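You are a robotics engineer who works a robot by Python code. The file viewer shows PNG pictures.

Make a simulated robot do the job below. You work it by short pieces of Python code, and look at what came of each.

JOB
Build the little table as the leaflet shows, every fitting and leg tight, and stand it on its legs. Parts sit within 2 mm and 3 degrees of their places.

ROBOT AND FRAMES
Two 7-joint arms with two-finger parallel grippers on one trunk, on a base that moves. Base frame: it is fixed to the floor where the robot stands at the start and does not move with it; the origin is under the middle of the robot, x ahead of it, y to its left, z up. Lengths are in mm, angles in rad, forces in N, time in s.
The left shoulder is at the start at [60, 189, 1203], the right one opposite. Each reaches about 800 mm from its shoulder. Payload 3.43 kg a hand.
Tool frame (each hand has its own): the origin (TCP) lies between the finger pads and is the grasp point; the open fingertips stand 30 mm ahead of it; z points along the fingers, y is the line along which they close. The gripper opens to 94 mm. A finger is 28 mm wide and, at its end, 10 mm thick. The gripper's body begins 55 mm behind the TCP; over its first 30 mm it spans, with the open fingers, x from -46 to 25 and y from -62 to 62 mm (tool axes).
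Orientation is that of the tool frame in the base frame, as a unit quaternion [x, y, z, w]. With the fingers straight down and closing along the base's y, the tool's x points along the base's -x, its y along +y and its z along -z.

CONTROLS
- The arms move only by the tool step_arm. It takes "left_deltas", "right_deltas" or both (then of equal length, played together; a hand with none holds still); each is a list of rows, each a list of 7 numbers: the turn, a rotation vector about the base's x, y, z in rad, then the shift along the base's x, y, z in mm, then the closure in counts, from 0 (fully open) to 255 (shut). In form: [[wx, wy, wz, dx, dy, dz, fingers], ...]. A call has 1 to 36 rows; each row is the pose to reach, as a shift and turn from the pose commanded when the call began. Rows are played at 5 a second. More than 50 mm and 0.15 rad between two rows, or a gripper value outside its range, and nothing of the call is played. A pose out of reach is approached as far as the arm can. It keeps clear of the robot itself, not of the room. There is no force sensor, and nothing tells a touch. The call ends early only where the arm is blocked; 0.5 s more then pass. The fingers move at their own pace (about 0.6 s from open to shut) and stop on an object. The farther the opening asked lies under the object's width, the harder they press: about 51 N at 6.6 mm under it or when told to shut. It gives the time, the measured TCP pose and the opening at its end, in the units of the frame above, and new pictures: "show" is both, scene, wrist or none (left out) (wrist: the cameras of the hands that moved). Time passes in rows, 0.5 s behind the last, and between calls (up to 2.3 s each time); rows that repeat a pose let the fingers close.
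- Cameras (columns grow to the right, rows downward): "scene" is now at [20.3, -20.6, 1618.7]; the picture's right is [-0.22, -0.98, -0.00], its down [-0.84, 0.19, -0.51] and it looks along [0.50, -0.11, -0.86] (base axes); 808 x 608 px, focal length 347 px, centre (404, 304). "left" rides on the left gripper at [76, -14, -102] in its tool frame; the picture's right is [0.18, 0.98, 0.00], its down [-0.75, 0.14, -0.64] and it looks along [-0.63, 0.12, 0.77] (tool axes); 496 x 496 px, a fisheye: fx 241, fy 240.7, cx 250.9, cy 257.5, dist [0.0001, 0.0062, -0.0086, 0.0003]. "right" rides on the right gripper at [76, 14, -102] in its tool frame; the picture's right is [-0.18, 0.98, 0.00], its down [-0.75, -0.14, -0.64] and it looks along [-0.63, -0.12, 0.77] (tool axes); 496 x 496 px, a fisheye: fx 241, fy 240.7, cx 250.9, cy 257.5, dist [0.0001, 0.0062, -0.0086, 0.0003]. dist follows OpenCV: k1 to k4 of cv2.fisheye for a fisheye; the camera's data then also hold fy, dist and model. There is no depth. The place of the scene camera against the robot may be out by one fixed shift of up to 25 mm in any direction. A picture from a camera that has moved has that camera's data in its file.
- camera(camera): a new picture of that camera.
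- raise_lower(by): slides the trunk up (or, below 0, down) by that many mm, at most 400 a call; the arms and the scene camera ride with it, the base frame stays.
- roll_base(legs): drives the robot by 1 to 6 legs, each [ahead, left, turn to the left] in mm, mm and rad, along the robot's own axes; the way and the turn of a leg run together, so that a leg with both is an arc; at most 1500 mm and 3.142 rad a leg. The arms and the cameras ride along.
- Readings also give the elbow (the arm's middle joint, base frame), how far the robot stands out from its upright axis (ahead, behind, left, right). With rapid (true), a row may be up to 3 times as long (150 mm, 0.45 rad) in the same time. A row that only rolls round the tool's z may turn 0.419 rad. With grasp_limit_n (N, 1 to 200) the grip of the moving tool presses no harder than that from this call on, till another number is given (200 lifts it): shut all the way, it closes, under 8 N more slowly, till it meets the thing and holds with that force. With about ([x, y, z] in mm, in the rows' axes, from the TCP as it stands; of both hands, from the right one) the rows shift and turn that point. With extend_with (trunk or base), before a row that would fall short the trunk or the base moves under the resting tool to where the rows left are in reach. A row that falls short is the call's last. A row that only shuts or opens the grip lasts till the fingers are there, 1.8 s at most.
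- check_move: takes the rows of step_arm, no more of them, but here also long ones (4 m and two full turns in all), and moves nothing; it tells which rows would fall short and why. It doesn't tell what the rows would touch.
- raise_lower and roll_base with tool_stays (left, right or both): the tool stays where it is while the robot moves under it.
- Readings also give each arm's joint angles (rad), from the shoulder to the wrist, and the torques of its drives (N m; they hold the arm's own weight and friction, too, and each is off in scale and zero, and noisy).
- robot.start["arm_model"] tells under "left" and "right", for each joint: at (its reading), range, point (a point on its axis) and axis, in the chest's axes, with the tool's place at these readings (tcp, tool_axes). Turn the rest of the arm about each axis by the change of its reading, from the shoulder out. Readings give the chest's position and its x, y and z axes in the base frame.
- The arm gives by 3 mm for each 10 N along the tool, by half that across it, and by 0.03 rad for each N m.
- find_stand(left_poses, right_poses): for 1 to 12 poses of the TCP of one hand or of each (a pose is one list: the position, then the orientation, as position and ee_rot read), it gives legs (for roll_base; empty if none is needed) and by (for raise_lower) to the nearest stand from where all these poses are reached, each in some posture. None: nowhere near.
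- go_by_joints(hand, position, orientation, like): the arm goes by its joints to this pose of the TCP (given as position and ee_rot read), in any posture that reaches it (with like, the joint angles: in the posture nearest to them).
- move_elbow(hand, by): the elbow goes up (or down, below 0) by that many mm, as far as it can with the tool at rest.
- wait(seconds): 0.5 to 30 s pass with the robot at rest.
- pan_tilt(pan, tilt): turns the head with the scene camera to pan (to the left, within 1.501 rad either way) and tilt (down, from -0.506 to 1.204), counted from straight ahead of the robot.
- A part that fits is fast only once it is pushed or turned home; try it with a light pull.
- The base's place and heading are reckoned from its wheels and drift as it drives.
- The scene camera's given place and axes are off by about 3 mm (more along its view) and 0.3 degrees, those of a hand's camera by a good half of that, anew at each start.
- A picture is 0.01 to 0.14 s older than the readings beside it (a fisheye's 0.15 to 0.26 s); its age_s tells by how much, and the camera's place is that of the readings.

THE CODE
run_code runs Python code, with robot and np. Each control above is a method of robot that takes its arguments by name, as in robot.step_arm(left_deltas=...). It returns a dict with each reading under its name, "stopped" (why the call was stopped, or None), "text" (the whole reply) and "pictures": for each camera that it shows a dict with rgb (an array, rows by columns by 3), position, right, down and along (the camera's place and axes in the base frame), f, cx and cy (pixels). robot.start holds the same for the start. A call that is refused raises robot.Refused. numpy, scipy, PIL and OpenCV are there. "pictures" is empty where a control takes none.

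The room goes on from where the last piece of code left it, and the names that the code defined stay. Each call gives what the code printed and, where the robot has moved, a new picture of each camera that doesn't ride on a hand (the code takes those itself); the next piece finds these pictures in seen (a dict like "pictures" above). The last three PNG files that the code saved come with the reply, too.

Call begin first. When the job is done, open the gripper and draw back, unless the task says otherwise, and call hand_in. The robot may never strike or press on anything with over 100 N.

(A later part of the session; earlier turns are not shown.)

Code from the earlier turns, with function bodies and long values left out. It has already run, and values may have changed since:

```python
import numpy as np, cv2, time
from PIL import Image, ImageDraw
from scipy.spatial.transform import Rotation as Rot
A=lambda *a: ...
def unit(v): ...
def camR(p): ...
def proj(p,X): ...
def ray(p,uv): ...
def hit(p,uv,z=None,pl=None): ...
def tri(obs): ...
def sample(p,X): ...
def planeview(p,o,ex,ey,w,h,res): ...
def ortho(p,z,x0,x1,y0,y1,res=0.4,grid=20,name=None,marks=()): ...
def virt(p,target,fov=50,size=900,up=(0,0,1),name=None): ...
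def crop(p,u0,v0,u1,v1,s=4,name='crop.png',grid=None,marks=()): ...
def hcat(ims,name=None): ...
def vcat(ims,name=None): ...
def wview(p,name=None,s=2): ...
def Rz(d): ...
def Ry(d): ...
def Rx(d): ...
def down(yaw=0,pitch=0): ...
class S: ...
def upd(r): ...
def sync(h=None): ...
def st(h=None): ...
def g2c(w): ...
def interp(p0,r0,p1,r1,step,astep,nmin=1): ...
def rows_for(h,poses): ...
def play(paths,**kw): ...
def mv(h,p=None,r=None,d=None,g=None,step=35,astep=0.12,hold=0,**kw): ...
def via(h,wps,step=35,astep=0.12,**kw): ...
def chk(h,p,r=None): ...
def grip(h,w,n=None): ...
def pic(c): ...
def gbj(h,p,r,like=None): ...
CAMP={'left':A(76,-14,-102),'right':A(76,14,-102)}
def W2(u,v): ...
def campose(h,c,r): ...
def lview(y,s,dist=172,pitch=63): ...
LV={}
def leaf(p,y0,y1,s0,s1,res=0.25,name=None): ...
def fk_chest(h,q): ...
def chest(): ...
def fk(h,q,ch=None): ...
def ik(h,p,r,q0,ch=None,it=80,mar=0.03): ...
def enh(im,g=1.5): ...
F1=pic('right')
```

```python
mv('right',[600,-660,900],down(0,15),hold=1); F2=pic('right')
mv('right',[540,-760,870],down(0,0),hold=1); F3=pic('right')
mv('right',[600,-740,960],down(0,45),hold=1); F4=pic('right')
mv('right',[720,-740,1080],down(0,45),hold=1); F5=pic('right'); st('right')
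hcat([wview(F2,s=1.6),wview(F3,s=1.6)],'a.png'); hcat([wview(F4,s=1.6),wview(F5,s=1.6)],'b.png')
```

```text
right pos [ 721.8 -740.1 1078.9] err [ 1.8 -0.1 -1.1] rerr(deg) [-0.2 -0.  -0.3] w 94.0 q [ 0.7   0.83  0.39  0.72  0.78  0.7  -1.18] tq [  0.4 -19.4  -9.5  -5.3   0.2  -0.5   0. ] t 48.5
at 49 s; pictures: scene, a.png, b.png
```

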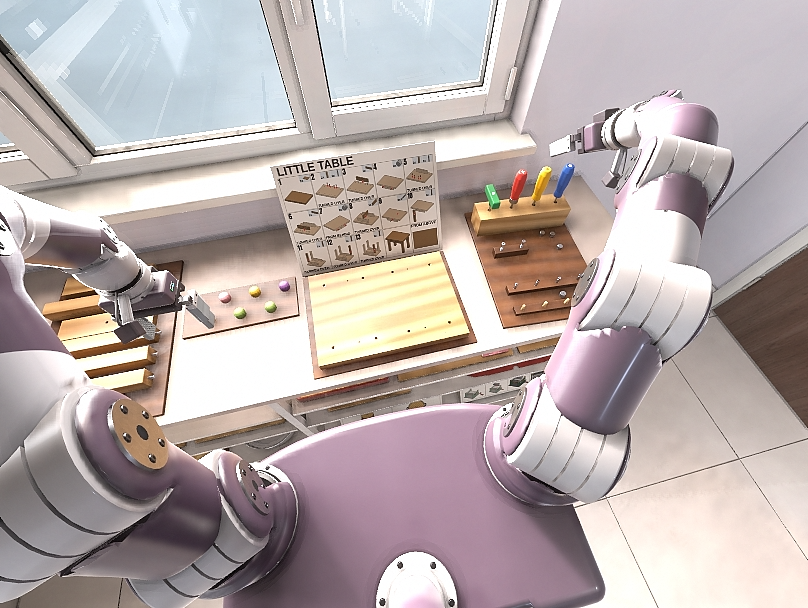

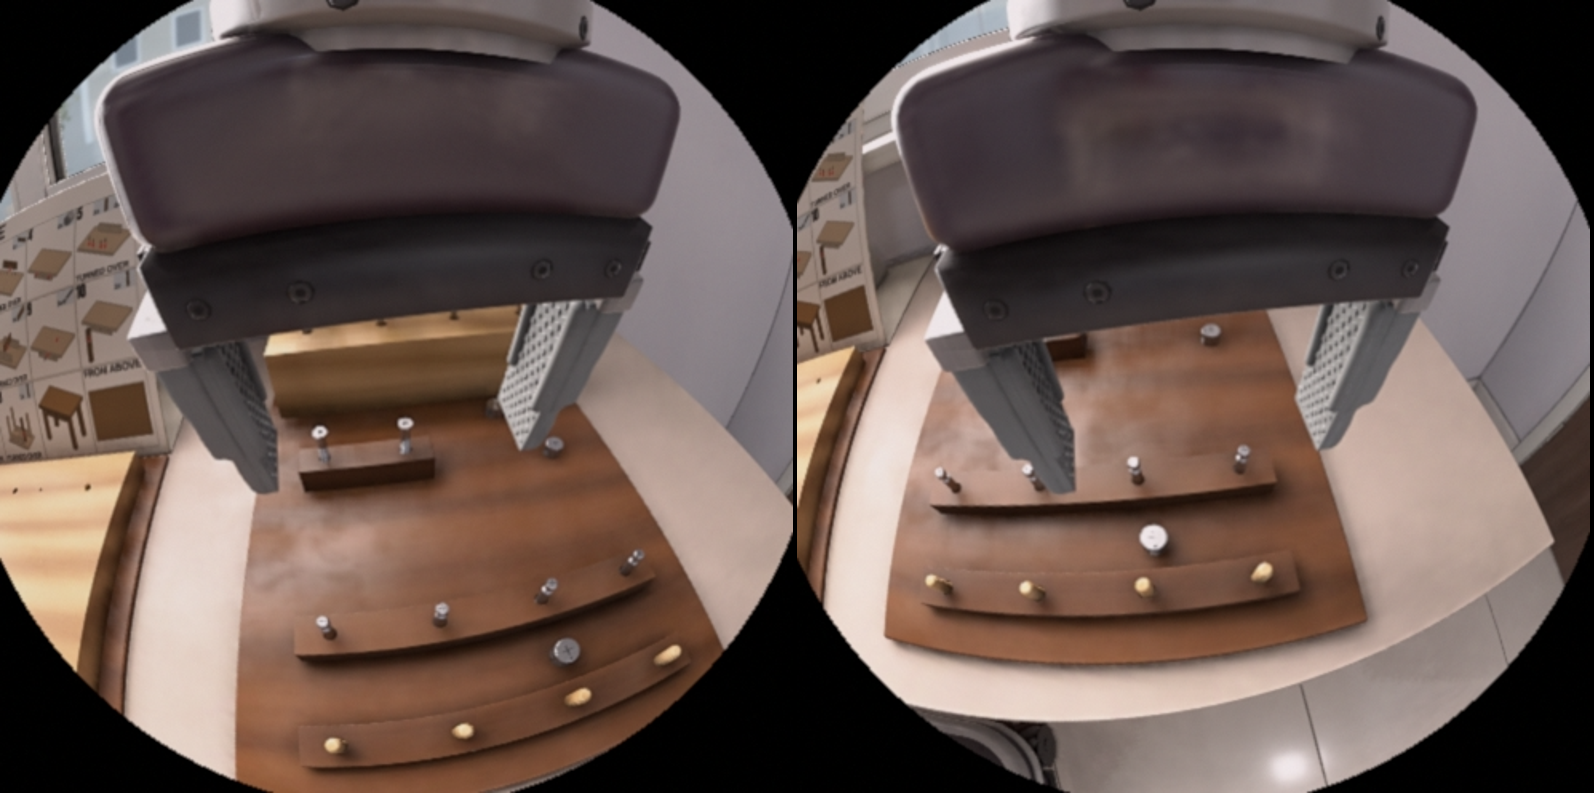

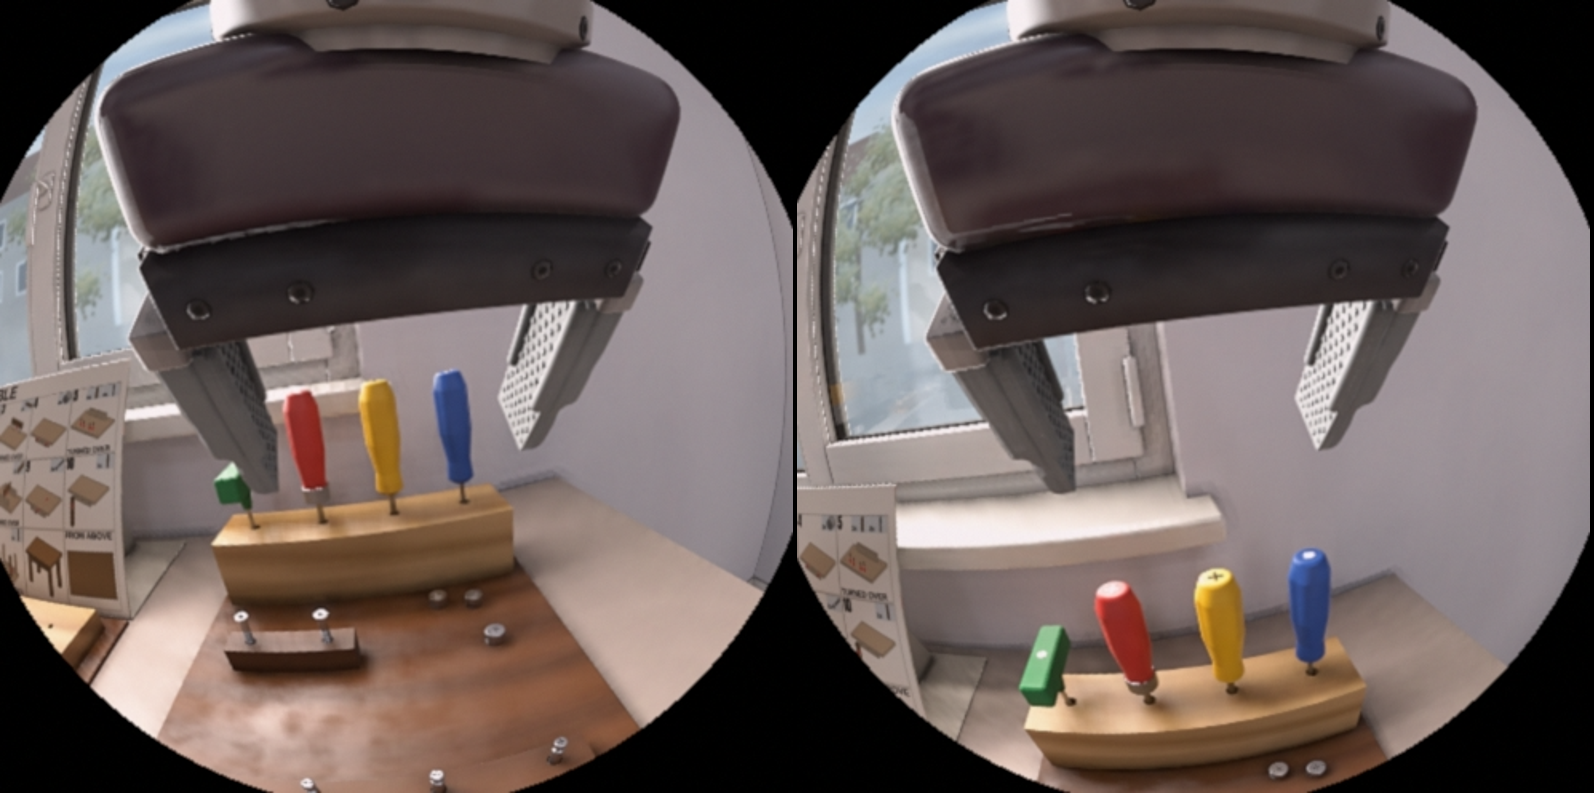

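```python
def Ws(u,v,s,k=0):
    u=u-k*(int(496*s)+4); return (495.5-(u+.5)/s, 495.5-(v+.5)/s)
pts={'d1':[(F1,W2(254,931)),(F2,Ws(332,745,1.6)),(F3,Ws(931,581,1.6,1))],
'd2':[(F1,W2(380,944)),(F2,Ws(464,731,1.6)),(F3,Ws(1026,589,1.6,1))],
'd3':[(F1,W2(523,937)),(F2,Ws(584,694,1.6)),(F3,Ws(1144,586,1.6,1))],
'd4':[(F1,W2(662,906)),(F2,Ws(675,651,1.6)),(F3,Ws(1265,570,1.6,1))],
'b1':[(F1,W2(250,806)),(F2,Ws(322,621,1.6)),(F3,Ws(939,472,1.6,1))],
'b2':[(F1,W2(369,810)),(F2,Ws(442,608,1.6)),(F3,Ws(1028,469,1.6,1))],
'b3':[(F1,W2(503,801)),(F2,Ws(551,583,1.6)),(F3,Ws(1134,463,1.6,1))],
'b4':[(F1,W2(633,777)),(F2,Ws(639,554,1.6)),(F3,Ws(1244,451,1.6,1))],
'c1':[(F1,W2(527,878)),(F2,Ws(567,650,1.6)),(F3,Ws(1154,537,1.6,1))],
'c2':[(F1,W2(574,611)),(F2,Ws(554,444,1.6)),(F3,Ws(1210,330,1.6,1)),(F4,Ws(495,631,1.6))],
'c3':[(F1,W2(509,555)),(F4,Ws(438,596,1.6)),(F5,Ws(1279,769,1.6,1))],
'c4':[(F1,W2(553,559)),(F4,Ws(473,596,1.6)),(F5,Ws(1317,767,1.6,1))],
's1':[(F1,W2(279,594)),(F2,Ws(319,432,1.6)),(F4,Ws(240,617,1.6))],
's2':[(F1,W2(373,586)),(F2,Ws(405,424,1.6)),(F4,Ws(320,614,1.6))],
'green':[(F4,Ws(231,474,1.6)),(F5,Ws(1042,654,1.6,1))],
'red':[(F4,Ws(299,392,1.6)),(F5,Ws(1113,589,1.6,1))],
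'yel':[(F4,Ws(376,382,1.6)),(F5,Ws(1215,576,1.6,1))],
'blue':[(F4,Ws(450,372,1.6)),(F5,Ws(1309,554,1.6,1))],
'hg':[(F4,Ws(254,526,1.6)),(F5,Ws(1071,702,1.6,1))],
'hr':[(F4,Ws(322,521,1.6)),(F5,Ws(1149,700,1.6,1)),(F1,W2(373,455))],
'hy':[(F4,Ws(393,512,1.6)),(F5,Ws(1232,689,1.6,1)),(F1,W2(462,445))],
'hb':[(F4,Ws(463,500,1.6)),(F5,Ws(1311,671,1.6,1)),(F1,W2(551,436))],
}
X={}
for k,o in pts.items():
    X[k],e=tri(o); print(k,X[k].round(1),e)
hcat([virt(F5,X['red']*.5+X['yel']*.5+A(0,0,-30),60,750)['rgb'],virt(F3,X['c1'],50,750)['rgb']],'a.png')
```

```text
d1 [ 508.1 -611.5  777.5] [0.35, 1.04, 0.93]
d2 [ 504.  -671.   778.6] [0.68, 1.12, 1.12]
d3 [ 500.3 -730.7  779.9] [1.67, 1.76, 1.58]
d4 [ 496.5 -789.4  780.6] [1.72, 1.38, 1.58]
b1 [ 571.7 -616.3  789.7] [0.96, 1.45, 0.85]
b2 [ 568.2 -675.5  789.4] [1.28, 1.19, 1.08]
b3 [ 564.7 -734.8  788.1] [1.39, 1.51, 1.27]
b4 [ 560.4 -794.   788.9] [1.54, 1.21, 1.3]
c1 [ 529.5 -738.6  763.5] [1.56, 1.3, 1.24]
c2 [ 682.4 -803.4  764.2] [0.86, 0.54, 1.37, 0.86]
c3 [ 749.2 -776.2  757.7] [1.87, 0.79, 2.35]
c4 [ 739.2 -806.   756.1] [1.16, 1.74, 2.45]
s1 [ 695.5 -625.6  805.6] [0.58, 1.19, 0.78]
s2 [ 693.5 -683.6  804.2] [0.27, 0.24, 0.43]
green [ 830.6 -605.9  872.9] [3.68, 3.68]
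red [ 817.6 -684.9  944.6] [0.48, 0.48]
yel [ 814.6 -754.   944.2] [0.47, 0.47]
blue [ 814. -822.  944.] [0.32, 0.32]
hg [ 818.  -618.8  821.4] [1.95, 1.95]
hr [ 816.  -685.7  818.6] [1.69, 1.78, 1.56]
hy [ 812.5 -754.2  818.5] [1.83, 2.5, 1.8]
hb [ 807.5 -822.2  819.2] [1.86, 2.33, 1.82]
at 49 s; pictures: a.png
```

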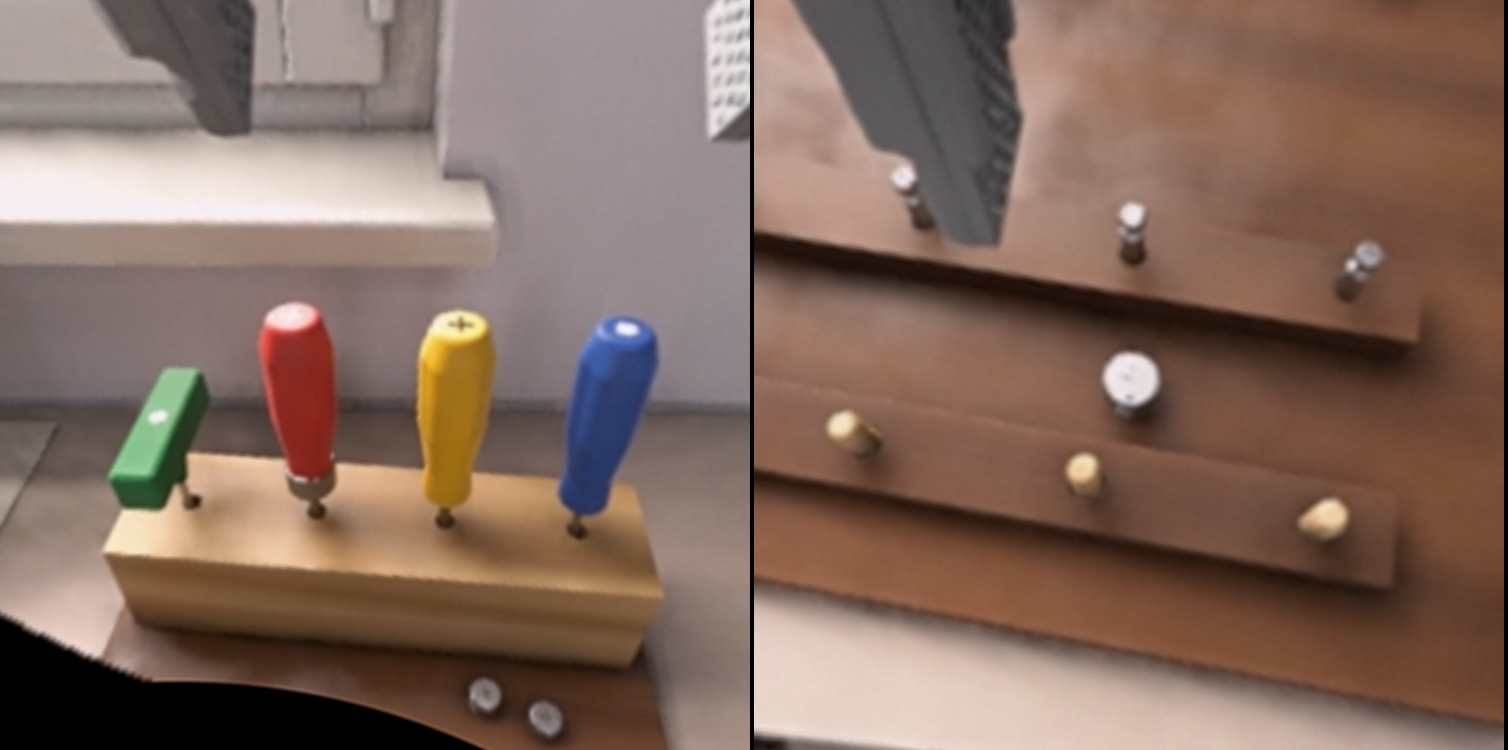

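```python
via('right',[([600,-500,1000],down(0,20)),([620,-270,940],down(0,15))]); 
CR=[]
def cpic(h):
    p=pic(h); p['cp']=S.cp[h].copy(); p['cr']=S.cr[h]; p['q']=S.q[h].copy(); p['ch']=chest(); p['h']=h; return p
CR.append(cpic('right')); st('right')
wview(CR[0],'r.png'); ortho(CR[0],766,450,780,-490,-50,0.4,20,'o.png')
```

```text
right pos [ 621.  -271.4  940. ] err [ 1.  -1.4  0. ] rerr(deg) [-0.2 -0.2 -0. ] w 94.0 q [-0.28  0.52  0.59  1.4  -0.2   0.38  0.46] tq [  1.  -15.6  -7.6  -3.6  -0.3  -0.4   0.1] t 52.6
at 53 s; pictures: scene, r.png, o.png
```

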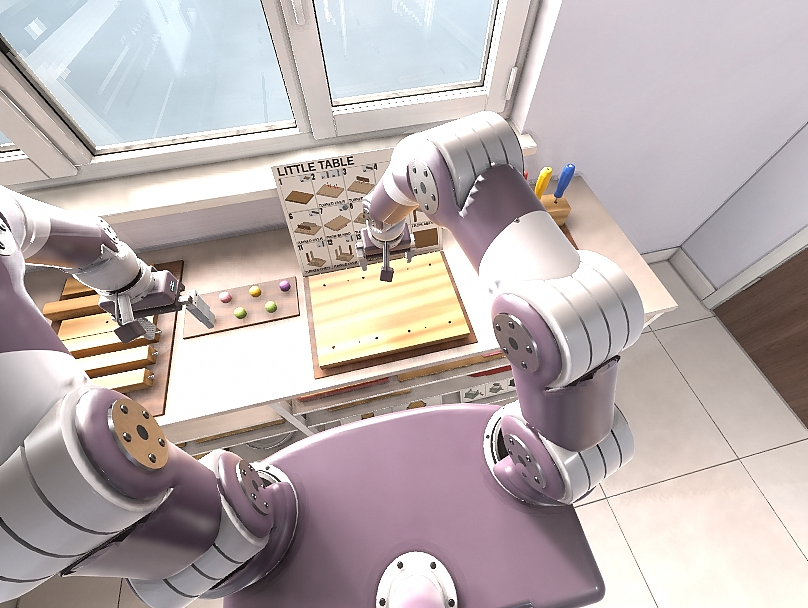

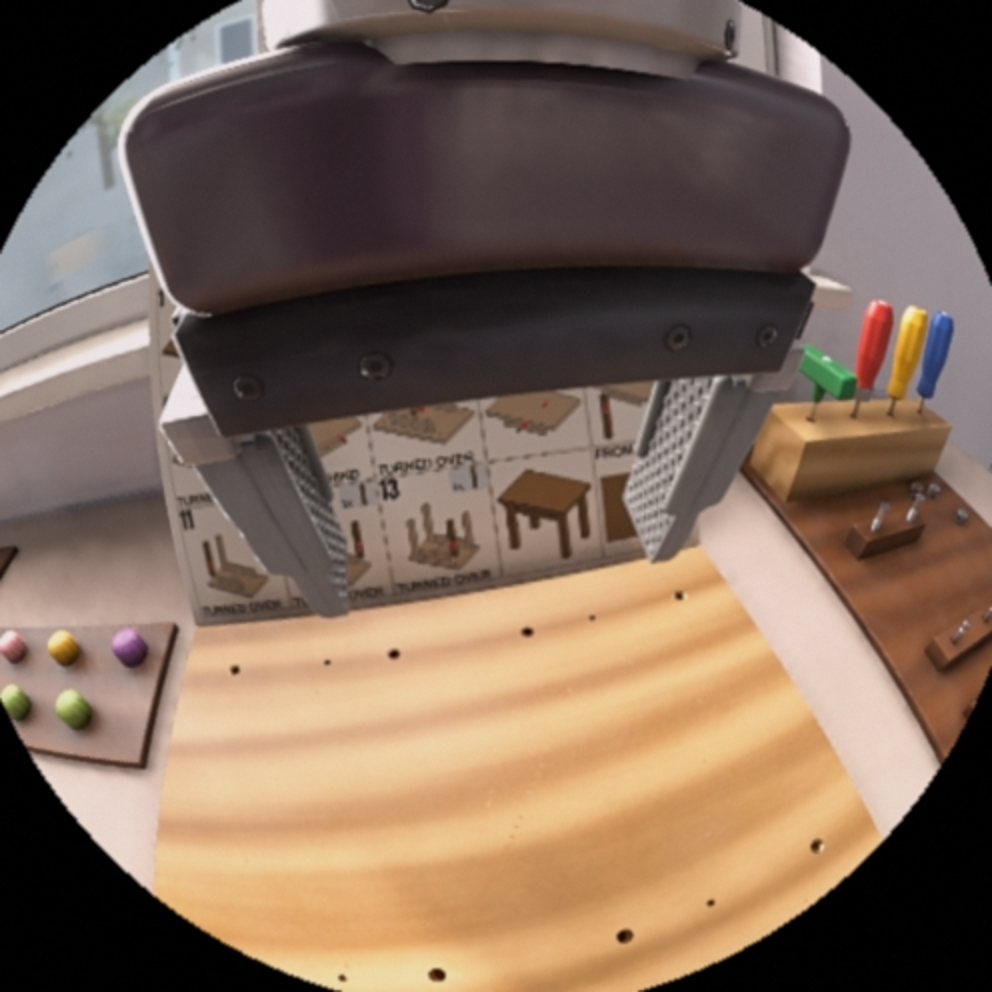

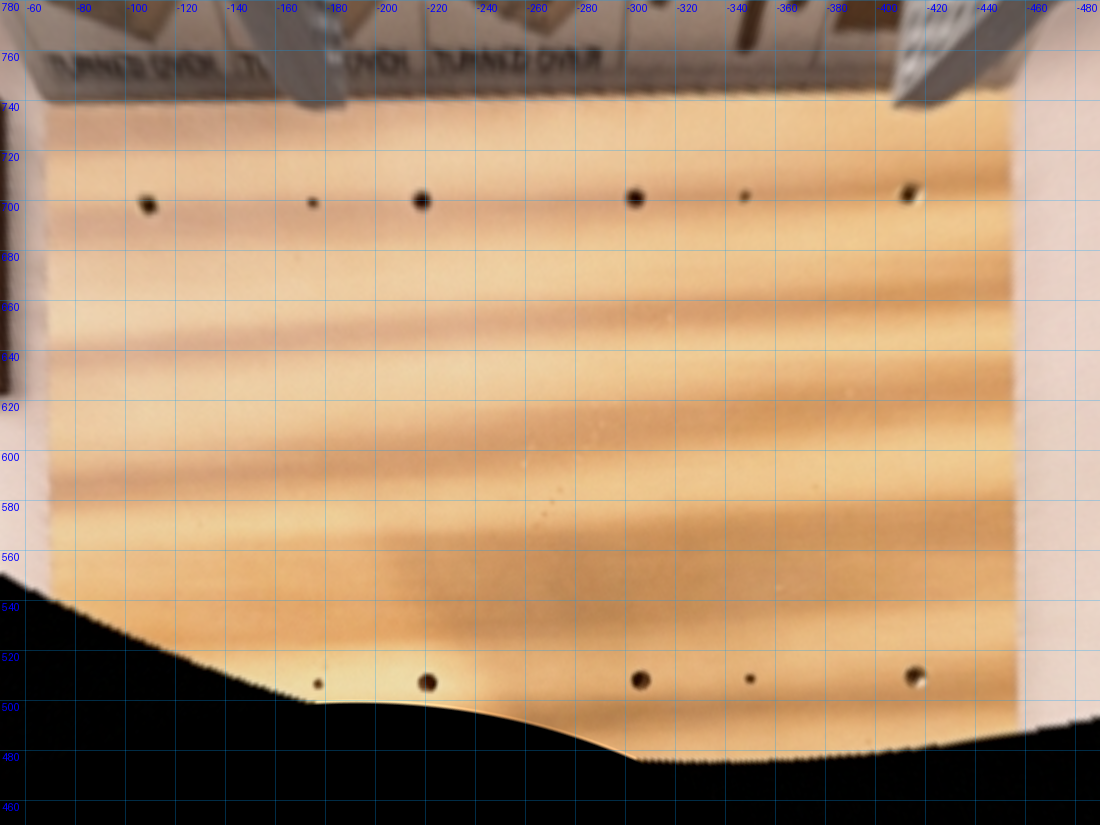

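```python
poses=[([580,-270,940],down(0,5)),([560,-270,900],down(0,0)),([560,-180,900],down(0,0)),([560,-350,900],down(0,0)),([600,-350,900],down(30,0)),
([610,-270,900],down(60,0)),([610,-270,900],down(90,0)),([610,-200,900],down(90,10)),([600,-270,900],down(0,0)),([600,-270,900],down(-45,0)),([610,-270,900],down(-90,0)),([610,-330,900],down(-90,10)),
([600,-270,860],down(0,0)),([680,-270,860],down(0,0)),([680,-270,830],down(0,0)),([520,-270,830],down(0,0)),([520,-270,900],down(0,-10)),([600,-270,920],down(0,20))]
for p,r in poses:
    if not mv('right',p,r,hold=1): break
    CR.append(cpic('right'))
st('right'); print(len(CR))
```

```text
right pos [ 602.8 -270.5  919.7] err [ 2.8 -0.5 -0.3] rerr(deg) [-0.3  0.1 -0.1] w 94.0 q [-0.31  0.45  0.73  1.46 -0.57  0.2   0.85] tq [  0.6 -14.6  -7.2  -3.8  -0.5  -0.3   0.1] t 80.1
19
at 80 s; pictures: scene
```

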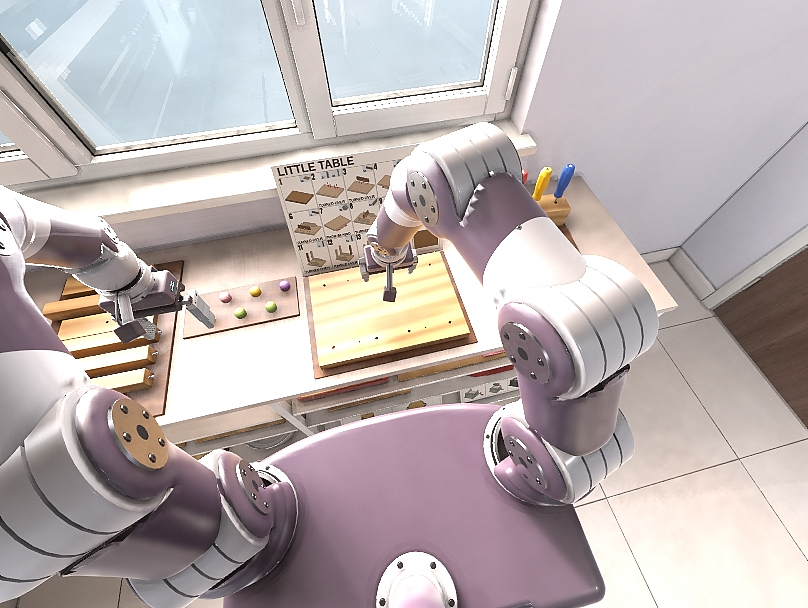

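```python
lib4=r'''
from scipy.optimize import least_squares
from scipy import ndimage as ndi
def dark_spot(p,X,rad,search=7,ex=(0,-1,0),ey=(-1,0,0),res=0.2,dbg=None,minc=0.25):
    """find a dark disc of radius rad near X in the plane (ex,ey). returns (3D point in plane, uv, contrast) or None"""
    ex=A(ex);ey=A(ey); H=search+rad*2.2+2
    o=A(X)-ex*H-ey*H
    uv=proj(p,np.array([o,o+2*H*ex,o+2*H*ey,o+2*H*(ex+ey)]))
    Hh,Ww=p['rgb'].shape[:2]
    c=proj(p,A(X))
    if c[0]<6 or c[1]<6 or c[0]>Ww-7 or c[1]>Hh-7: return None
    im=planeview(p,o,ex,ey,2*H,2*H,res); g=im[...,0].astype(float)*0.6+im[...,1]*0.4
    n=g.shape[0]; yy,xx=np.mgrid[:n,:n]*res-H
    a=ndi.gaussian_filter(g,rad*0.6/res); b=ndi.gaussian_filter(g,rad*1.6/res)
    sc=(b-a)/(b+10); sc[np.hypot(xx,yy)>search]=-1
    j,i=np.unravel_index(sc.argmax(),sc.shape); cx,cy=xx[j,i],yy[j,i]
    for it in range(4):
        r=np.hypot(xx-cx,yy-cy); ring=(r>rad+1.5)&(r<rad+3.5)
        M=np.c_[np.ones(ring.sum()),xx[ring],yy[ring]]; co=np.linalg.lstsq(M,g[ring],rcond=None)[0]
        bg=co[0]+co[1]*xx+co[2]*yy; rs=(g-bg)[ring].std()/max(bg[j,i],1)
        d=1-g/np.maximum(bg,1); mx=d[r<rad+1].max()
        w=np.clip((d-0.15*mx)/(0.45*max(mx,1e-3)),0,1)*(r<rad+2)
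        if w.sum()<1: return None
        cx,cy=(w*xx).sum()/w.sum(),(w*yy).sum()/w.sum()
    if dbg is not None:
        I=Image.fromarray(im); dd=ImageDraw.Draw(I); u,v=(cx+H)/res,(cy+H)/res; rr=rad/res
        dd.ellipse([u-rr,v-rr,u+rr,v+rr],outline=(0,255,0) if (mx>=minc and rs<0.09) else (255,0,0)); dbg.append(I)
    if mx<minc or rs>0.09 or bg[j,i]<60: return None
    Xp=A(X)+ex*cx+ey*cy
    return Xp,proj(p,Xp),np.sqrt(w.sum()*res*res/np.pi)
def withpose(p,pos,R):
    q=dict(p); q['position']=A(pos); M=R.as_matrix(); q['right'],q['down'],q['along']=M[:,0],M[:,1],M[:,2]; return q
def pR(p): return Rot.from_matrix(camR(p))
'''
open('lib4.py','w').write(lib4); exec(lib4)
H0=[]
for x0,dy in((700.5,0),(507.5,-2)):
    for y in(-109,-175,-219,-304,-348,-414): H0.append([x0+(-262-y)*0.012,y+dy,766])
H0=np.array(H0); HR=[4,2.2,4,4,2.2,4]*2
def detect(views,H,idx=range(12)):
    obs=[]
    for i,p in enumerate(views):
        for j in idx:
            o=dark_spot(p,H[j],HR[j])
            if o is not None and abs(o[2]-HR[j])<1.3: obs.append((i,j,o[1],o[0],o[2]))
    return obs
obsR=detect(CR,H0); print(len(obsR))
for j in range(12):
    oo=[o for o in obsR if o[1]==j]; Xj,e=tri([(CR[o[0]],o[2]) for o in oo]); print(j,len(oo),Xj.round(1),np.round(np.sqrt(np.mean(np.square(e))),2),max(e),np.mean([o[4] for o in oo]).round(2))
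# camera in tool frame, per view
for p in CR[:6]: print(p['R'].inv().apply(p['position']-p['tcp']), np.degrees((p['R'].inv()*pR(p)).as_rotvec()))
```

```text
162
0 12 [ 694.8 -108.1  770.1] 3.21 7.09 3.59
1 11 [ 695.9 -173.1  770.9] 2.02 3.41 2.26
2 14 [ 695.8 -216.   770.7] 2.67 4.33 3.73
3 16 [ 696.6 -299.7  771.2] 2.4 3.61 3.79
4 15 [ 695.6 -342.2  773.8] 3.08 6.2 2.35
5 8 [ 698.3 -406.3  772.7] 2.09 3.69 3.59
6 11 [ 505.6 -105.4  764.1] 3.86 7.86 3.65
7 14 [ 505.6 -175.1  769.8] 2.33 5.12 2.0
8 16 [ 505.9 -217.3  769.1] 3.04 8.19 3.73
9 16 [ 507.2 -302.   770.2] 2.18 3.55 3.78
10 15 [ 507.7 -345.   770.8] 2.21 3.49 2.03
11 14 [ 509.  -410.2  769.7] 2.28 4.27 3.48
[  75.36    12.942 -100.378] [-28.996 -34.946  96.044]
[  76.766   14.848 -100.97 ] [-29.12  -34.752  96.137]
[  75.83    14.442 -101.189] [-29.053 -34.901  96.006]
[  76.619   14.027 -102.623] [-28.902 -34.67   96.124]
[  77.196   15.293 -101.917] [-28.976 -34.884  96.059]
[  76.115   13.592 -101.227] [-28.878 -35.005  95.965]
at 80 s; pictures: none, as the robot has not moved
```

```python
def BA(views,obs,H,wp=0.15,wr=15):
    n=len(views); I=np.array([o[0] for o in obs]); J=np.array([o[1] for o in obs]); UV=np.array([o[2] for o in obs])
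    def unpack(x):
        Hh=H+x[:36].reshape(12,3); he=x[36:42]; d=x[42:].reshape(n,6); V=[]
        for i,p in enumerate(views):
            R=pR(p); V.append(withpose(p,p['position']+R.apply(he[:3])+d[i,:3],Rot.from_rotvec(d[i,3:])*R*Rot.from_rotvec(he[3:])))
        return Hh,he,d,V
    def f(x):
        Hh,he,d,V=unpack(x); r=[]
        for i in range(n):
            m=I==i
            if m.any(): r.append(((proj(V[i],Hh[J[m]])-UV[m])/0.15).ravel())
        r.append((d[:,:3]/1.5).ravel()); r.append((d[:,3:]/0.005).ravel()); r.append(he[:3]/2); r.append(he[3:]/0.004)
        r.append((Hh[:,2]-Hh[:,2].mean())/0.3)
        return np.concatenate(r)
    s=least_squares(f,np.zeros(42+6*n),loss='soft_l1',f_scale=2,x_scale=np.r_[np.ones(39),[.003]*3,np.tile([1,1,1,.003,.003,.003],n)])
    Hh,he,d,V=unpack(s.x)
    res=np.array([proj(V[i],Hh[j])-uv for i,j,uv in zip(I,J,UV)])
    return Hh,he,d,V,res
Hh,he,d,V,res=BA(CR,obsR,H0)
print(Hh.round(2)); print('he',he); print('px rms',np.sqrt((res**2).mean()),np.abs(res).max(),np.median(np.abs(res)))
for i,p in enumerate(CR):
    n=sum(o[0]==i for o in obsR)
    tc=V[i]['position']-p['cr'].apply(CAMP['right'])-p['cp']
    print(i,n,'dpos',d[i,:3].round(1),'drot',np.degrees(d[i,3:]).round(2),' cam-vs-cmd',tc.round(1),'read-cmd',(p['tcp']-p['cp']).round(1))
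```

```text
[[ 695.67 -105.98  771.69]
 [ 695.88 -171.02  772.25]
 [ 696.44 -213.84  772.1 ]
 [ 697.28 -297.44  772.31]
 [ 697.66 -340.07  772.7 ]
 [ 698.92 -404.15  772.1 ]
 [ 506.75 -108.49  771.93]
 [ 506.92 -173.42  772.4 ]
 [ 507.54 -216.29  772.39]
 [ 508.6  -299.7   772.45]
 [ 509.17 -342.4   772.52]
 [ 510.6  -406.66  771.91]]
he [1.7   1.303 0.29  0.    0.003 0.002]
px rms 0.2669473359501732 4.279463030579905 0.04114398728052038
0 11 dpos [-1.1  2.6  0.1] drot [ 0.13  0.   -0.02]  cam-vs-cmd [ 1.9  2.  -0.7] read-cmd [ 1.  -1.4  0. ]
1 10 dpos [-0.2  0.4  0.9] drot [-0.01 -0.26  0.04]  cam-vs-cmd [ 1.6  2.6 -0.2] read-cmd [ 1.3 -0.7 -0.5]
2 9 dpos [ 1.2 -0.3 -0.2] drot [ 0.1  -0.14 -0.02]  cam-vs-cmd [ 3.4  2.6 -1. ] read-cmd [ 0.5  0.2 -0.5]
3 11 dpos [1.8 0.2 0.8] drot [-0.09  0.27  0.02]  cam-vs-cmd [4.6 2.1 0.9] read-cmd [ 2.3 -0.5 -0.7]
4 11 dpos [ 0.  -0.8 -0.8] drot [ 0.14  0.01 -0.06]  cam-vs-cmd [ 4.   2.8 -1.7] read-cmd [ 3.9  0.4 -1.3]
5 9 dpos [-0.1 -0.3 -1.2] drot [0.03 0.05 0.08]  cam-vs-cmd [ 2.5  0.9 -2.3] read-cmd [ 1.9  0.  -0.9]
6 10 dpos [-0.2 -0.5  0.1] drot [ 0.04 -0.08  0.06]  cam-vs-cmd [ 0.9  2.6 -1.3] read-cmd [ 1.8  0.  -1.6]
7 9 dpos [-0.7 -1.5 -0.9] drot [ 0.45 -0.05 -0.36]  cam-vs-cmd [-0.5 -0.9 -1.8] read-cmd [ 3.1 -0.7 -1.4]
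8 8 dpos [-0.2  0.4  0. ] drot [-0.18 -0.19 -0.1 ]  cam-vs-cmd [-0.7 -0.9 -1.1] read-cmd [ 1.9 -1.2 -2.3]
9 10 dpos [-0.3 -1.8  1.2] drot [0.09 0.09 1.58]  cam-vs-cmd [ 2.3  1.1 -1. ] read-cmd [ 1.3 -1.  -0.8]
10 11 dpos [-0.2  0.4  0.8] drot [ 0.04 -0.08 -0.12]  cam-vs-cmd [ 5.2  1.6 -1. ] read-cmd [ 1.8 -0.5 -0.4]
11 4 dpos [-1.8  0.1 -0. ] drot [0.09 0.14 2.96]  cam-vs-cmd [ 2.3  0.2 -1.9] read-cmd [ 1.6  1.  -0.8]
12 7 dpos [ 0.  -0.4  0.4] drot [ 0.46 -0.26 -0.07]  cam-vs-cmd [ 5.  -1.5 -0.1] read-cmd [ 2.3  0.2 -0.7]
13 10 dpos [ 0.3  3.1 -0.6] drot [-0.22 -0.37 -1.84]  cam-vs-cmd [ 3.3  4.3 -0.7] read-cmd [ 0.7  0.  -0.3]
14 5 dpos [ 0.2 -0.2 -0.1] drot [ 0.11 -0.02 -0.1 ]  cam-vs-cmd [ 3.1  0.7 -0.6] read-cmd [ 1.5 -1.6  0.4]
15 4 dpos [ 0.1  0.7 -0.5] drot [ 0.02  0.02 -0.07]  cam-vs-cmd [ 2.8  0.9 -1.7] read-cmd [ 1.  -1.7 -1.6]
16 6 dpos [0.5 0.3 0.5] drot [ 0.04 -0.07  0.15]  cam-vs-cmd [ 2.6  1.9 -1. ] read-cmd [ 0.8 -1.7 -0.9]
17 6 dpos [ 0.8 -0.6  0.6] drot [ 0.   -0.13  0.04]  cam-vs-cmd [ 2.9  1.1 -1.2] read-cmd [ 1.6 -0.9 -0.5]
18 11 dpos [ 0.  -0.9 -1.2] drot [0.05 0.39 0.  ]  cam-vs-cmd [ 2.6  1.4 -0.9] read-cmd [ 2.8 -0.5 -0.3]
at 80 s; pictures: none, as the robot has not moved
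```

```python
HOLES=Hh.copy()
def pnp(p,H=None,idx=range(12),he=None,verbose=False,search=7):
    H=HOLES if H is None else H
    q=p; 
    for it in range(2):
        ob=[]
        for j in idx:
            o=dark_spot(q,H[j],HR[j],search=search if it==0 else 2)
            if o is not None and abs(o[2]-HR[j])<0.8: ob.append((j,o[1]))
        if len(ob)<3: return None
        J=[o[0] for o in ob]; UV=np.array([o[1] for o in ob]); R=pR(p)
        def mk(x): return withpose(p,p['position']+x[:3],Rot.from_rotvec(x[3:]/300)*R)
        s=least_squares(lambda x:np.r_[((proj(mk(x),H[J])-UV)/0.1).ravel(),x[:3]/3,x[3:]/2],np.zeros(6),loss='soft_l1',f_scale=1.5)
        q=mk(s.x)
    q['n']=len(J); q['res']=np.abs(proj(q,H[J])-UV).max(); q['J']=J
    return q
def show(p):
    q=pnp(p); 
    print(q['n'],round(q['res'],2),'cam-cmd',(q['position']-p['cr'].apply(CAMP[p['h']])-p['cp']).round(2),'rep-true',(p['position']-q['position']).round(2),np.degrees((pR(p)*pR(q).inv()).as_rotvec()).round(2),'read-cmd',(p['tcp']-p['cp']).round(1),'ch',p['ch'][0])
    return q
mv('right',[580,-270,900],down(60,0)); mv('right',[580,-270,900],down(0,0))
show(cpic('right')); upd(robot.wait(seconds=0.5)); show(cpic('right')); upd(robot.wait(seconds=1)); show(cpic('right'));upd(robot.wait(seconds=3)); show(cpic('right'))
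for d in [(0.5,0,0),(0.5,0,0),(0.5,0,0),(-0.5,0,0),(-0.5,0,0),(0,0.5,0),(0,0.5,0),(0,-.5,0),(0,-.5,0),(0,0,-.5),(0,0,-.5),(0,0,.5),(0,0,.5),(0,0,-10),(0,0,10)]:
    mv('right',d=d,hold=2); print(d,end=' '); show(cpic('right'))
```

```text
9 0.08 cam-cmd [ 2.32 -0.67 -1.42] rep-true [-0.32  1.67 -0.58] [-0.14  0.03 -2.24] read-cmd [ 1.9  0.7 -0.1] ch [ 101.7 -199.1 1161.1]
10 0.16 cam-cmd [ 3.21  1.94 -0.97] rep-true [-1.91 -1.74 -0.73] [-0.23  0.07  0.02] read-cmd [ 1.9  0.8 -0.2] ch [ 101.8 -199.1 1161.1]
10 0.09 cam-cmd [ 3.22  1.86 -0.97] rep-true [-1.92 -1.66 -0.73] [-0.24  0.06 -0.02] read-cmd [ 1.9  0.8 -0.2] ch [ 101.8 -199.1 1161.1]
10 0.1 cam-cmd [ 3.2   1.88 -0.96] rep-true [-1.9  -1.68 -0.74] [-0.23  0.06 -0.01] read-cmd [ 1.9  0.8 -0.2] ch [ 101.8 -199.1 1161.1]
(0.5, 0, 0) 10 0.12 cam-cmd [ 3.36  1.78 -0.75] rep-true [-0.86 -1.58 -1.15] [-0.15 -0.03 -0.03] read-cmd [ 1.4 -0.4 -0.3] ch [ 101.8 -199.1 1161.1]
(0.5, 0, 0) 10 0.15 cam-cmd [ 2.7   1.75 -0.8 ] rep-true [-0.8  -1.45 -1.1 ] [-0.15 -0.01 -0.02] read-cmd [ 0.9 -0.4 -0.3] ch [ 101.8 -199.1 1161.1]
(0.5, 0, 0) 10 0.08 cam-cmd [ 2.98  1.28 -0.71] rep-true [-2.68 -0.28 -0.89] [-0.26  0.1  -0.08] read-cmd [ 1.7 -0.2 -0.8] ch [ 101.8 -199.1 1161.1]
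(-0.5, 0, 0) 10 0.09 cam-cmd [ 3.28  1.27 -0.72] rep-true [-2.48 -0.27 -0.88] [-0.26  0.12 -0.07] read-cmd [ 2.2 -0.2 -0.8] ch [ 101.8 -199.1 1161.1]
(-0.5, 0, 0) 10 0.1 cam-cmd [ 2.88  2.52 -0.52] rep-true [-0.58 -1.22 -0.48] [-0.18  0.13 -0.02] read-cmd [1.5 1.1 0.5] ch [ 101.7 -199.  1161.1]
(0, 0.5, 0) 10 0.15 cam-cmd [ 2.92  2.01 -0.48] rep-true [-0.42 -1.21 -0.52] [-0.18  0.13 -0.01] read-cmd [1.7 0.6 0.5] ch [ 101.8 -199.1 1161.1]
(0, 0.5, 0) 10 0.15 cam-cmd [ 2.9   1.47 -0.49] rep-true [-0.4  -1.17 -0.51] [-0.19  0.14 -0.01] read-cmd [1.7 0.1 0.5] ch [ 101.8 -199.1 1161.1]
(0, -0.5, 0) 10 0.14 cam-cmd [ 3.    1.97 -0.45] rep-true [-0.6  -1.17 -0.55] [-0.19  0.12 -0.01] read-cmd [1.7 0.6 0.5] ch [ 101.8 -199.1 1161.1]
(0, -0.5, 0) 10 0.14 cam-cmd [ 2.91  2.49 -0.47] rep-true [-0.41 -1.19 -0.53] [-0.19  0.14 -0.01] read-cmd [1.7 1.1 0.5] ch [ 101.8 -199.1 1161.1]
(0, 0, -0.5) 10 0.11 cam-cmd [ 3.81  2.01 -0.86] rep-true [-2.11  0.09 -1.64] [-0.21  0.06 -0.05] read-cmd [ 2.2 -0.1 -1.4] ch [ 101.8 -199.1 1161.1]
(0, 0, -0.5) 10 0.1 cam-cmd [ 3.66  2.08 -0.35] rep-true [-1.96  0.02 -1.65] [-0.2   0.06 -0.03] read-cmd [ 2.2 -0.1 -0.9] ch [ 101.8 -199.1 1161.1]
(0, 0, 0.5) 10 0.11 cam-cmd [ 3.44  2.16 -0.66] rep-true [-2.24 -0.16 -1.64] [-0.16  0.06 -0.01] read-cmd [ 1.7 -0.3 -1.2] ch [ 101.8 -199.1 1161.1]
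(0, 0, 0.5) 10 0.15 cam-cmd [ 3.24  2.11 -0.94] rep-true [-0.74 -2.41 -0.96] [-0.15 -0.03  0.  ] read-cmd [ 1.  -0.5 -1.2] ch [ 101.8 -199.1 1161.1]
(0, 0, -10) 10 0.12 cam-cmd [ 3.21  1.76 -0.61] rep-true [-1.91 -1.26  0.51] [-0.27 -0.08 -0.08] read-cmd [ 0.7 -0.1 -0.6] ch [ 101.8 -199.1 1161.1]
(0, 0, 10) 10 0.13 cam-cmd [ 2.74  1.55 -1.2 ] rep-true [-0.74 -1.65 -0.5 ] [-0.2  -0.01 -0.1 ] read-cmd [ 1.5 -0.9 -1.1] ch [ 101.9 -199.1 1161.1]
at 100 s; pictures: scene
```

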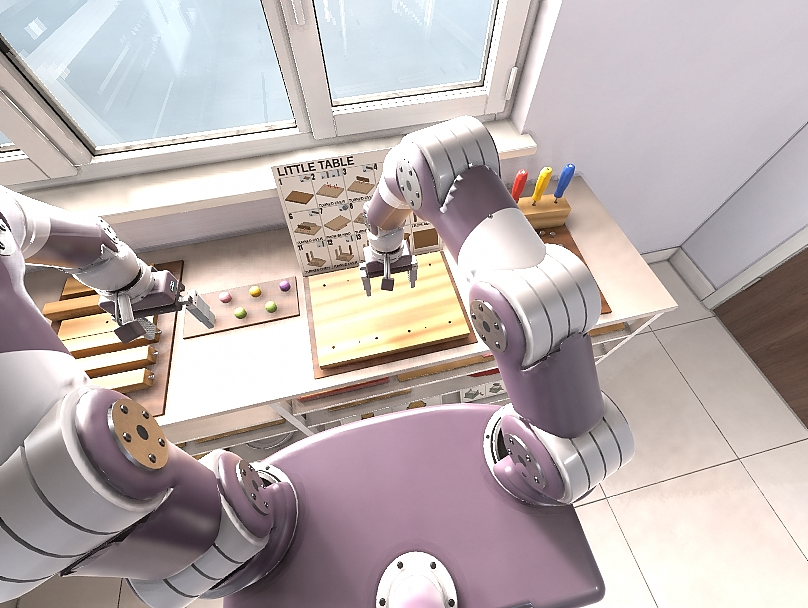

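```python
def spic(h,t=0.5):
    upd(robot.wait(seconds=t)); return cpic(h)
def rollcal(h,P,angs):
    out=[]
    for a in angs:
        if not mv(h,P,down(a,0),astep=0.3): break
        p=spic(h); q=pnp(p)
        if q is None: continue
        out.append((p,q)); print(a,q['n'],round(q['res'],2),p['q'].round(3))
    return out
mv('right',[600,-265,900],down(0,0))
RC=rollcal('right',[600,-265,900],[0,-40,-80,-120,-150,-100,-60,-20,20,60,100,130,80,40,0])
def fitaxis(RC):
    # point a (camera frame) and direction u (camera frame) fixed in the world
    M=[];b=[]
    Rs=[camR(q) for p,q in RC]; Ps=[q['position'] for p,q in RC]
    Rm=np.mean(Rs,0); Pm=np.mean(Ps,0)
    D=np.vstack([R-Rm for R in Rs]); u=np.linalg.svd(D)[2][-1]
    if (Rm@u)[2]>0:u=-u
    a=np.linalg.lstsq(np.vstack([D,u[None]*10]),np.r_[np.concatenate([Pm-P for P in Ps]),0],rcond=None)[0]
    W=np.array([R@a+P for R,P in zip(Rs,Ps)])
    print('axis dir world',Rm@u,'pt',W.mean(0),'scatter',W.std(0),'dir scatter',np.degrees(np.std([R@u for R in Rs],0)))
    return a,u
aR,uR=fitaxis(RC); print(aR,uR,np.linalg.norm(aR))
Rn=Rot.from_rotvec(np.mean([(p['R'].inv()*pR(p)).as_rotvec() for p in CR+[x[0] for x in RC]],0)); print(Rn.as_matrix().T)
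print('in nominal tool axes: axis dir',Rn.apply(uR),'cam pos',-Rn.apply(aR))
```

```text
0 11 2.07 [-0.278  0.827  0.293  1.41  -0.007  0.611  0.276]
-40 11 0.36 [-0.274  0.822  0.302  1.405 -0.002  0.609  0.97 ]
-80 9 0.22 [-0.274  0.822  0.307  1.398 -0.002  0.62   1.667]
-120 11 0.42 [-0.276  0.82   0.312  1.393 -0.005  0.618  2.368]
-150 12 0.4 [-0.274  0.819  0.318  1.389  0.     0.625  2.89 ]
-100 10 0.2 [-0.276  0.81   0.328  1.389 -0.005  0.616  2.021]
-60 9 0.22 [-0.278  0.817  0.319  1.389 -0.005  0.616  1.326]
-20 11 0.11 [-0.278  0.813  0.325  1.388 -0.009  0.616  0.627]
20 10 0.12 [-0.274  0.815  0.321  1.395  0.002  0.611 -0.079]
60 10 0.1 [-0.276  0.81   0.328  1.393 -0.003  0.604 -0.771]
100 9 0.27 [-0.276  0.81   0.332  1.386 -0.002  0.611 -1.473]
130 9 0.23 [-0.271  0.808  0.335  1.382  0.01   0.613 -2.009]
80 9 0.18 [-0.274  0.813  0.33   1.386  0.003  0.609 -1.127]
40 12 0.27 [-0.274  0.815  0.335  1.379  0.     0.614 -0.426]
0 10 0.08 [-0.276  0.808  0.342  1.377 -0.007  0.614  0.278]
axis dir world [-0.001  0.001 -1.   ] pt [ 602.663 -265.709 1000.782] scatter [0.486 0.454 0.286] dir scatter [0.125 0.116 0.   ]
[-2.23  59.204 49.856] [-0.001 -0.644  0.765] 77.43234467811651
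[[-0.184  0.983 -0.   ]
 [-0.753 -0.141 -0.642]
 [-0.631 -0.118  0.767]]
in nominal tool axes: axis dir [ 0.003 -0.     1.   ] cam pos [75.666 16.443 -0.198]
at 122 s; pictures: scene
```

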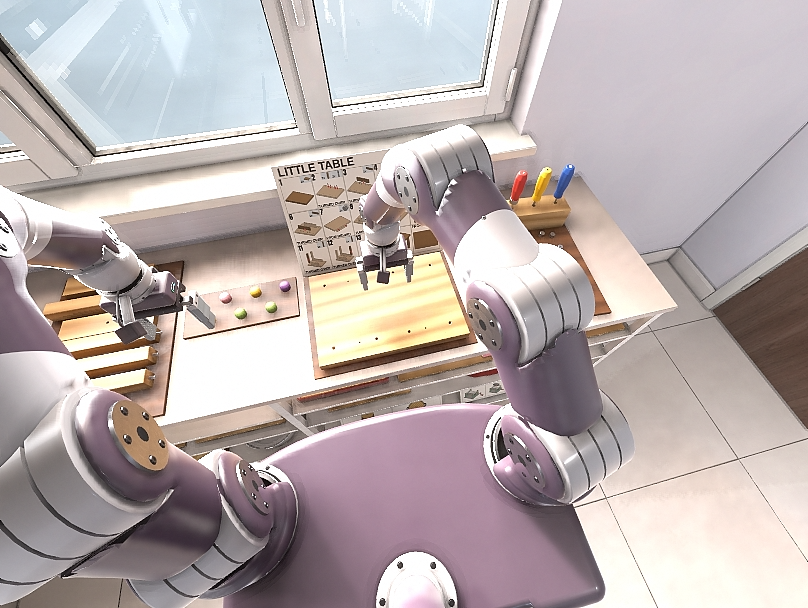

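```python
mv('right',[560,-620,980],down(0,0))
mv('left',[560,-100,980],down(0,0)); mv('left',[600,-255,900],down(0,0))
LC=rollcal('left',[600,-255,900],[0,-40,-80,-120,-100,-60,-20,20,60,100,140,80,40,0])
aL,uL=fitaxis(LC); print(aL,uL,np.linalg.norm(aL))
RnL=Rot.from_rotvec(np.mean([(p['R'].inv()*pR(p)).as_rotvec() for p in [x[0] for x in LC]],0)); print(RnL.as_matrix().T)
print('in nominal tool axes: axis dir',RnL.apply(uL),'cam pos',-RnL.apply(aL))
CL=[]
for p,r in [([580,-270,940],down(0,5)),([560,-180,900],down(0,0)),([560,-330,900],down(0,0)),([600,-270,860],down(0,0)),([680,-270,860],down(0,0)),([520,-270,830],down(0,0)),([520,-270,900],down(0,-10)),([600,-200,920],down(-30,25)),([600,-150,920],down(-90,25))]:
    if not mv('left',p,r): break
    CL.append(spic('left'))
st()
```

```text
0 10 0.11 [-0.504  0.88   0.424  1.056  0.     0.778  0.513]
-40 11 0.18 [-0.504  0.883  0.422  1.054 -0.002  0.784 -0.185]
-80 8 0.26 [-0.503  0.883  0.421  1.056  0.007  0.785 -0.89 ]
-120 10 0.21 [-0.504  0.885  0.419  1.054  0.002  0.787 -1.583]
-100 9 0.17 [-0.506  0.883  0.419  1.056  0.     0.784 -1.234]
-60 11 0.29 [-0.506  0.878  0.422  1.063 -0.003  0.775 -0.534]
-20 10 0.11 [-0.503  0.881  0.419  1.059  0.003  0.78   0.155]
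20 10 0.21 [-0.504  0.878  0.419  1.065  0.     0.778  0.86 ]
60 10 0.17 [-0.506  0.876  0.421  1.068 -0.005  0.775  1.562]
100 9 0.25 [-0.506  0.878  0.419  1.066 -0.007  0.777  2.26 ]
140 12 0.46 [-0.506  0.881  0.417  1.063 -0.007  0.777  2.962]
80 8 0.34 [-0.504  0.878  0.417  1.068 -0.002  0.775  1.908]
40 10 0.22 [-0.506  0.883  0.414  1.065 -0.005  0.78   1.215]
0 9 0.08 [-0.504  0.885  0.412  1.063  0.     0.784  0.511]
axis dir world [-0.001  0.004 -1.   ] pt [ 599.373 -256.554 1002.254] scatter [0.485 0.455 0.13 ] dir scatter [0.154 0.13  0.001]
[ 1.009 60.26  50.674] [-0.002 -0.644  0.765] 78.74065994762003
[[ 0.184  0.983 -0.   ]
 [-0.754  0.141 -0.642]
 [-0.631  0.118  0.767]]
in nominal tool axes: axis dir [ 0.002 -0.002  1.   ] cam pos [ 77.205 -15.474  -0.172]
TEXT: clock: 159.6
left_position: [660.6, -270.2, 860.1]
left_ee_rot: [-0.002, 1.0, -0.002, -0.001]
left_grip_width: 93.8
left_joint angles: [-0.473, 1.382, -0.007, 0.796, 0.003, 0.969, 0.478]
left_joint torques: [-0.1, -12.9, -7.53, -5.46, -0.06, -0.02, 0.04]
left_elbow: [440.7, -158.2, 1191.7]
left hand out of reach, approached as far as the arm can: row 3 (row 3: joint 6 at its end (1 is at the shoulder); short by 18.0 mm and 0.0 rad)
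right_position: [561.9, -622.1, 979.6]
right_ee_rot: [0.0, 1.0, -0.001, 0.0]
right_grip_width: 94.0
right_joint angles: [0.517, 0.663, 0.291, 1.407, -0.003, 0.777, 
left pos [ 660.6 -270.2  860.1] err [-19.4  -0.2   0.1] rerr(deg) [-0.2  0.1  0.2] w 93.8 q [-0.47  1.38 -0.01  0.8   0.    0.97  0.48] tq [ -0.1 -12.9  -7.5  -5.5  -0.1  -0.    0. ] t 159.6
left pos [ 660.6 -270.2  860.1] err [0. 0. 0.] rerr(deg) [0. 0. 0.] w 93.8 q [-0.47  1.38 -0.01  0.8   0.    0.97  0.48] tq [ -0.1 -12.9  -7.5  -5.5  -0.1  -0.    0. ] t 159.6
right pos [ 561.9 -622.1  979.6] err [ 1.9 -2.1 -0.4] rerr(deg) [-0.1  0.   0. ] w 94.0 q [ 0.52  0.66  0.29  1.41 -0.    0.78 -0.52] tq [  0.5 -15.7  -8.   -4.3  -0.4  -0.1   0.1] t 159.6
at 160 s; pictures: scene
```

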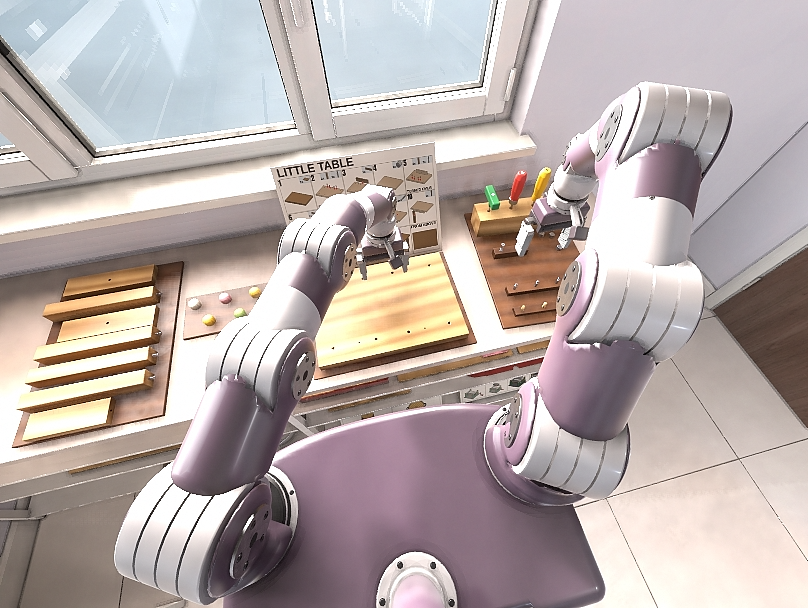

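```python
mv('left',[560,-100,950],down(0,0))
views=[x[0] for x in RC]+[x[0] for x in LC]+CL+[CR[i] for i in (0,1,2,3,4,14,15,16,17,18)]
V0=[pnp(p) for p in views]
obs=[]
for i,q in enumerate(V0):
    for j in range(12):
        o=dark_spot(q,HOLES[j],HR[j],search=2)
        if o is not None and abs(o[2]-HR[j])<0.8: obs.append((i,j,o[1]))
I=np.array([o[0] for o in obs]); J=np.array([o[1] for o in obs]); UV=np.array([o[2] for o in obs]); n=len(views)
WT=np.where(np.isin(J,[0,5,6,11]),0.4,0.08)
def board(x):
    cx,cy,cz,yaw,a,b1,b2,b3=x
    L=np.array([[s*a,y,0] for s in(1,-1) for y in(b3,b2,b1,-b1,-b2,-b3)])
    return Rz(yaw).apply(L)+A(cx,cy,cz)
def unp(x):
    Hb=board(x[:8]); he={'right':x[8:14],'left':x[14:20]}; off={'right':x[20:23],'left':x[23:26]}; d=x[26:].reshape(n,6); V=[]
    for i,p in enumerate(views):
        h=p['h']; Rt=Rot.from_rotvec(d[i,3:]/300)*p['cr']; T=p['cp']+off[h]+d[i,:3]
        V.append(withpose(p,T+Rt.apply(CAMP[h]+he[h][:3]),Rt*Rot.from_rotvec(he[h][3:]/300)*(Rn if h=='right' else RnL)))
    return Hb,he,off,d,V
def f(x):
    Hb,he,off,d,V=unp(x)
    r=[((proj(V[i],Hb[J[I==i]])-UV[I==i])/WT[I==i,None]).ravel() for i in range(n)]
    return np.concatenate(r+[d[:,:3].ravel()/0.6,d[:,3:].ravel()/0.7,x[8:20]/2,x[20:26]/2])
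x0=np.r_[602.7,-257,772.3,0.65,94.3,41.8,84.4,149.2,np.zeros(18+6*n)]
s=least_squares(f,x0,loss='soft_l1',f_scale=2); Hb,he,off,d,V=unp(s.x)
print(s.x[:8]); print(he,off); print(d.std(0))
res=np.array([proj(V[i],Hb[j])-uv for i,j,uv in zip(I,J,UV)])
for j in range(12): print(j,np.abs(res[J==j]).mean(0).round(2),end='; ')
grip('left',0); grip('right',0); GL=spic('left'); GR=spic('right'); print(S.w)
```

```text
[ 601.576 -256.043  773.833    0.836   94.558   41.807   84.657  149.075]
{'right': array([-0.187,  2.481, -1.886,  0.219, -0.7  , -0.468]), 'left': array([ 1.166, -1.807, -1.083, -0.905, -0.148, -0.629])} {'right': array([ 1.635,  0.208, -1.174]), 'left': array([-1.637, -0.211,  1.176])}
[0.401 0.412 0.468 0.716 0.679 0.511]
0 [0.28 0.1 ]; 1 [0.18 0.1 ]; 2 [0.04 0.05]; 3 [0.09 0.03]; 4 [0.08 0.1 ]; 5 [0.32 0.37]; 6 [0.37 0.45]; 7 [0.07 0.08]; 8 [0.06 0.05]; 9 [0.07 0.04]; 10 [0.06 0.06]; 11 [0.37 0.41]; {'left': 0.3, 'right': 0.1}
at 165 s; pictures: scene
```

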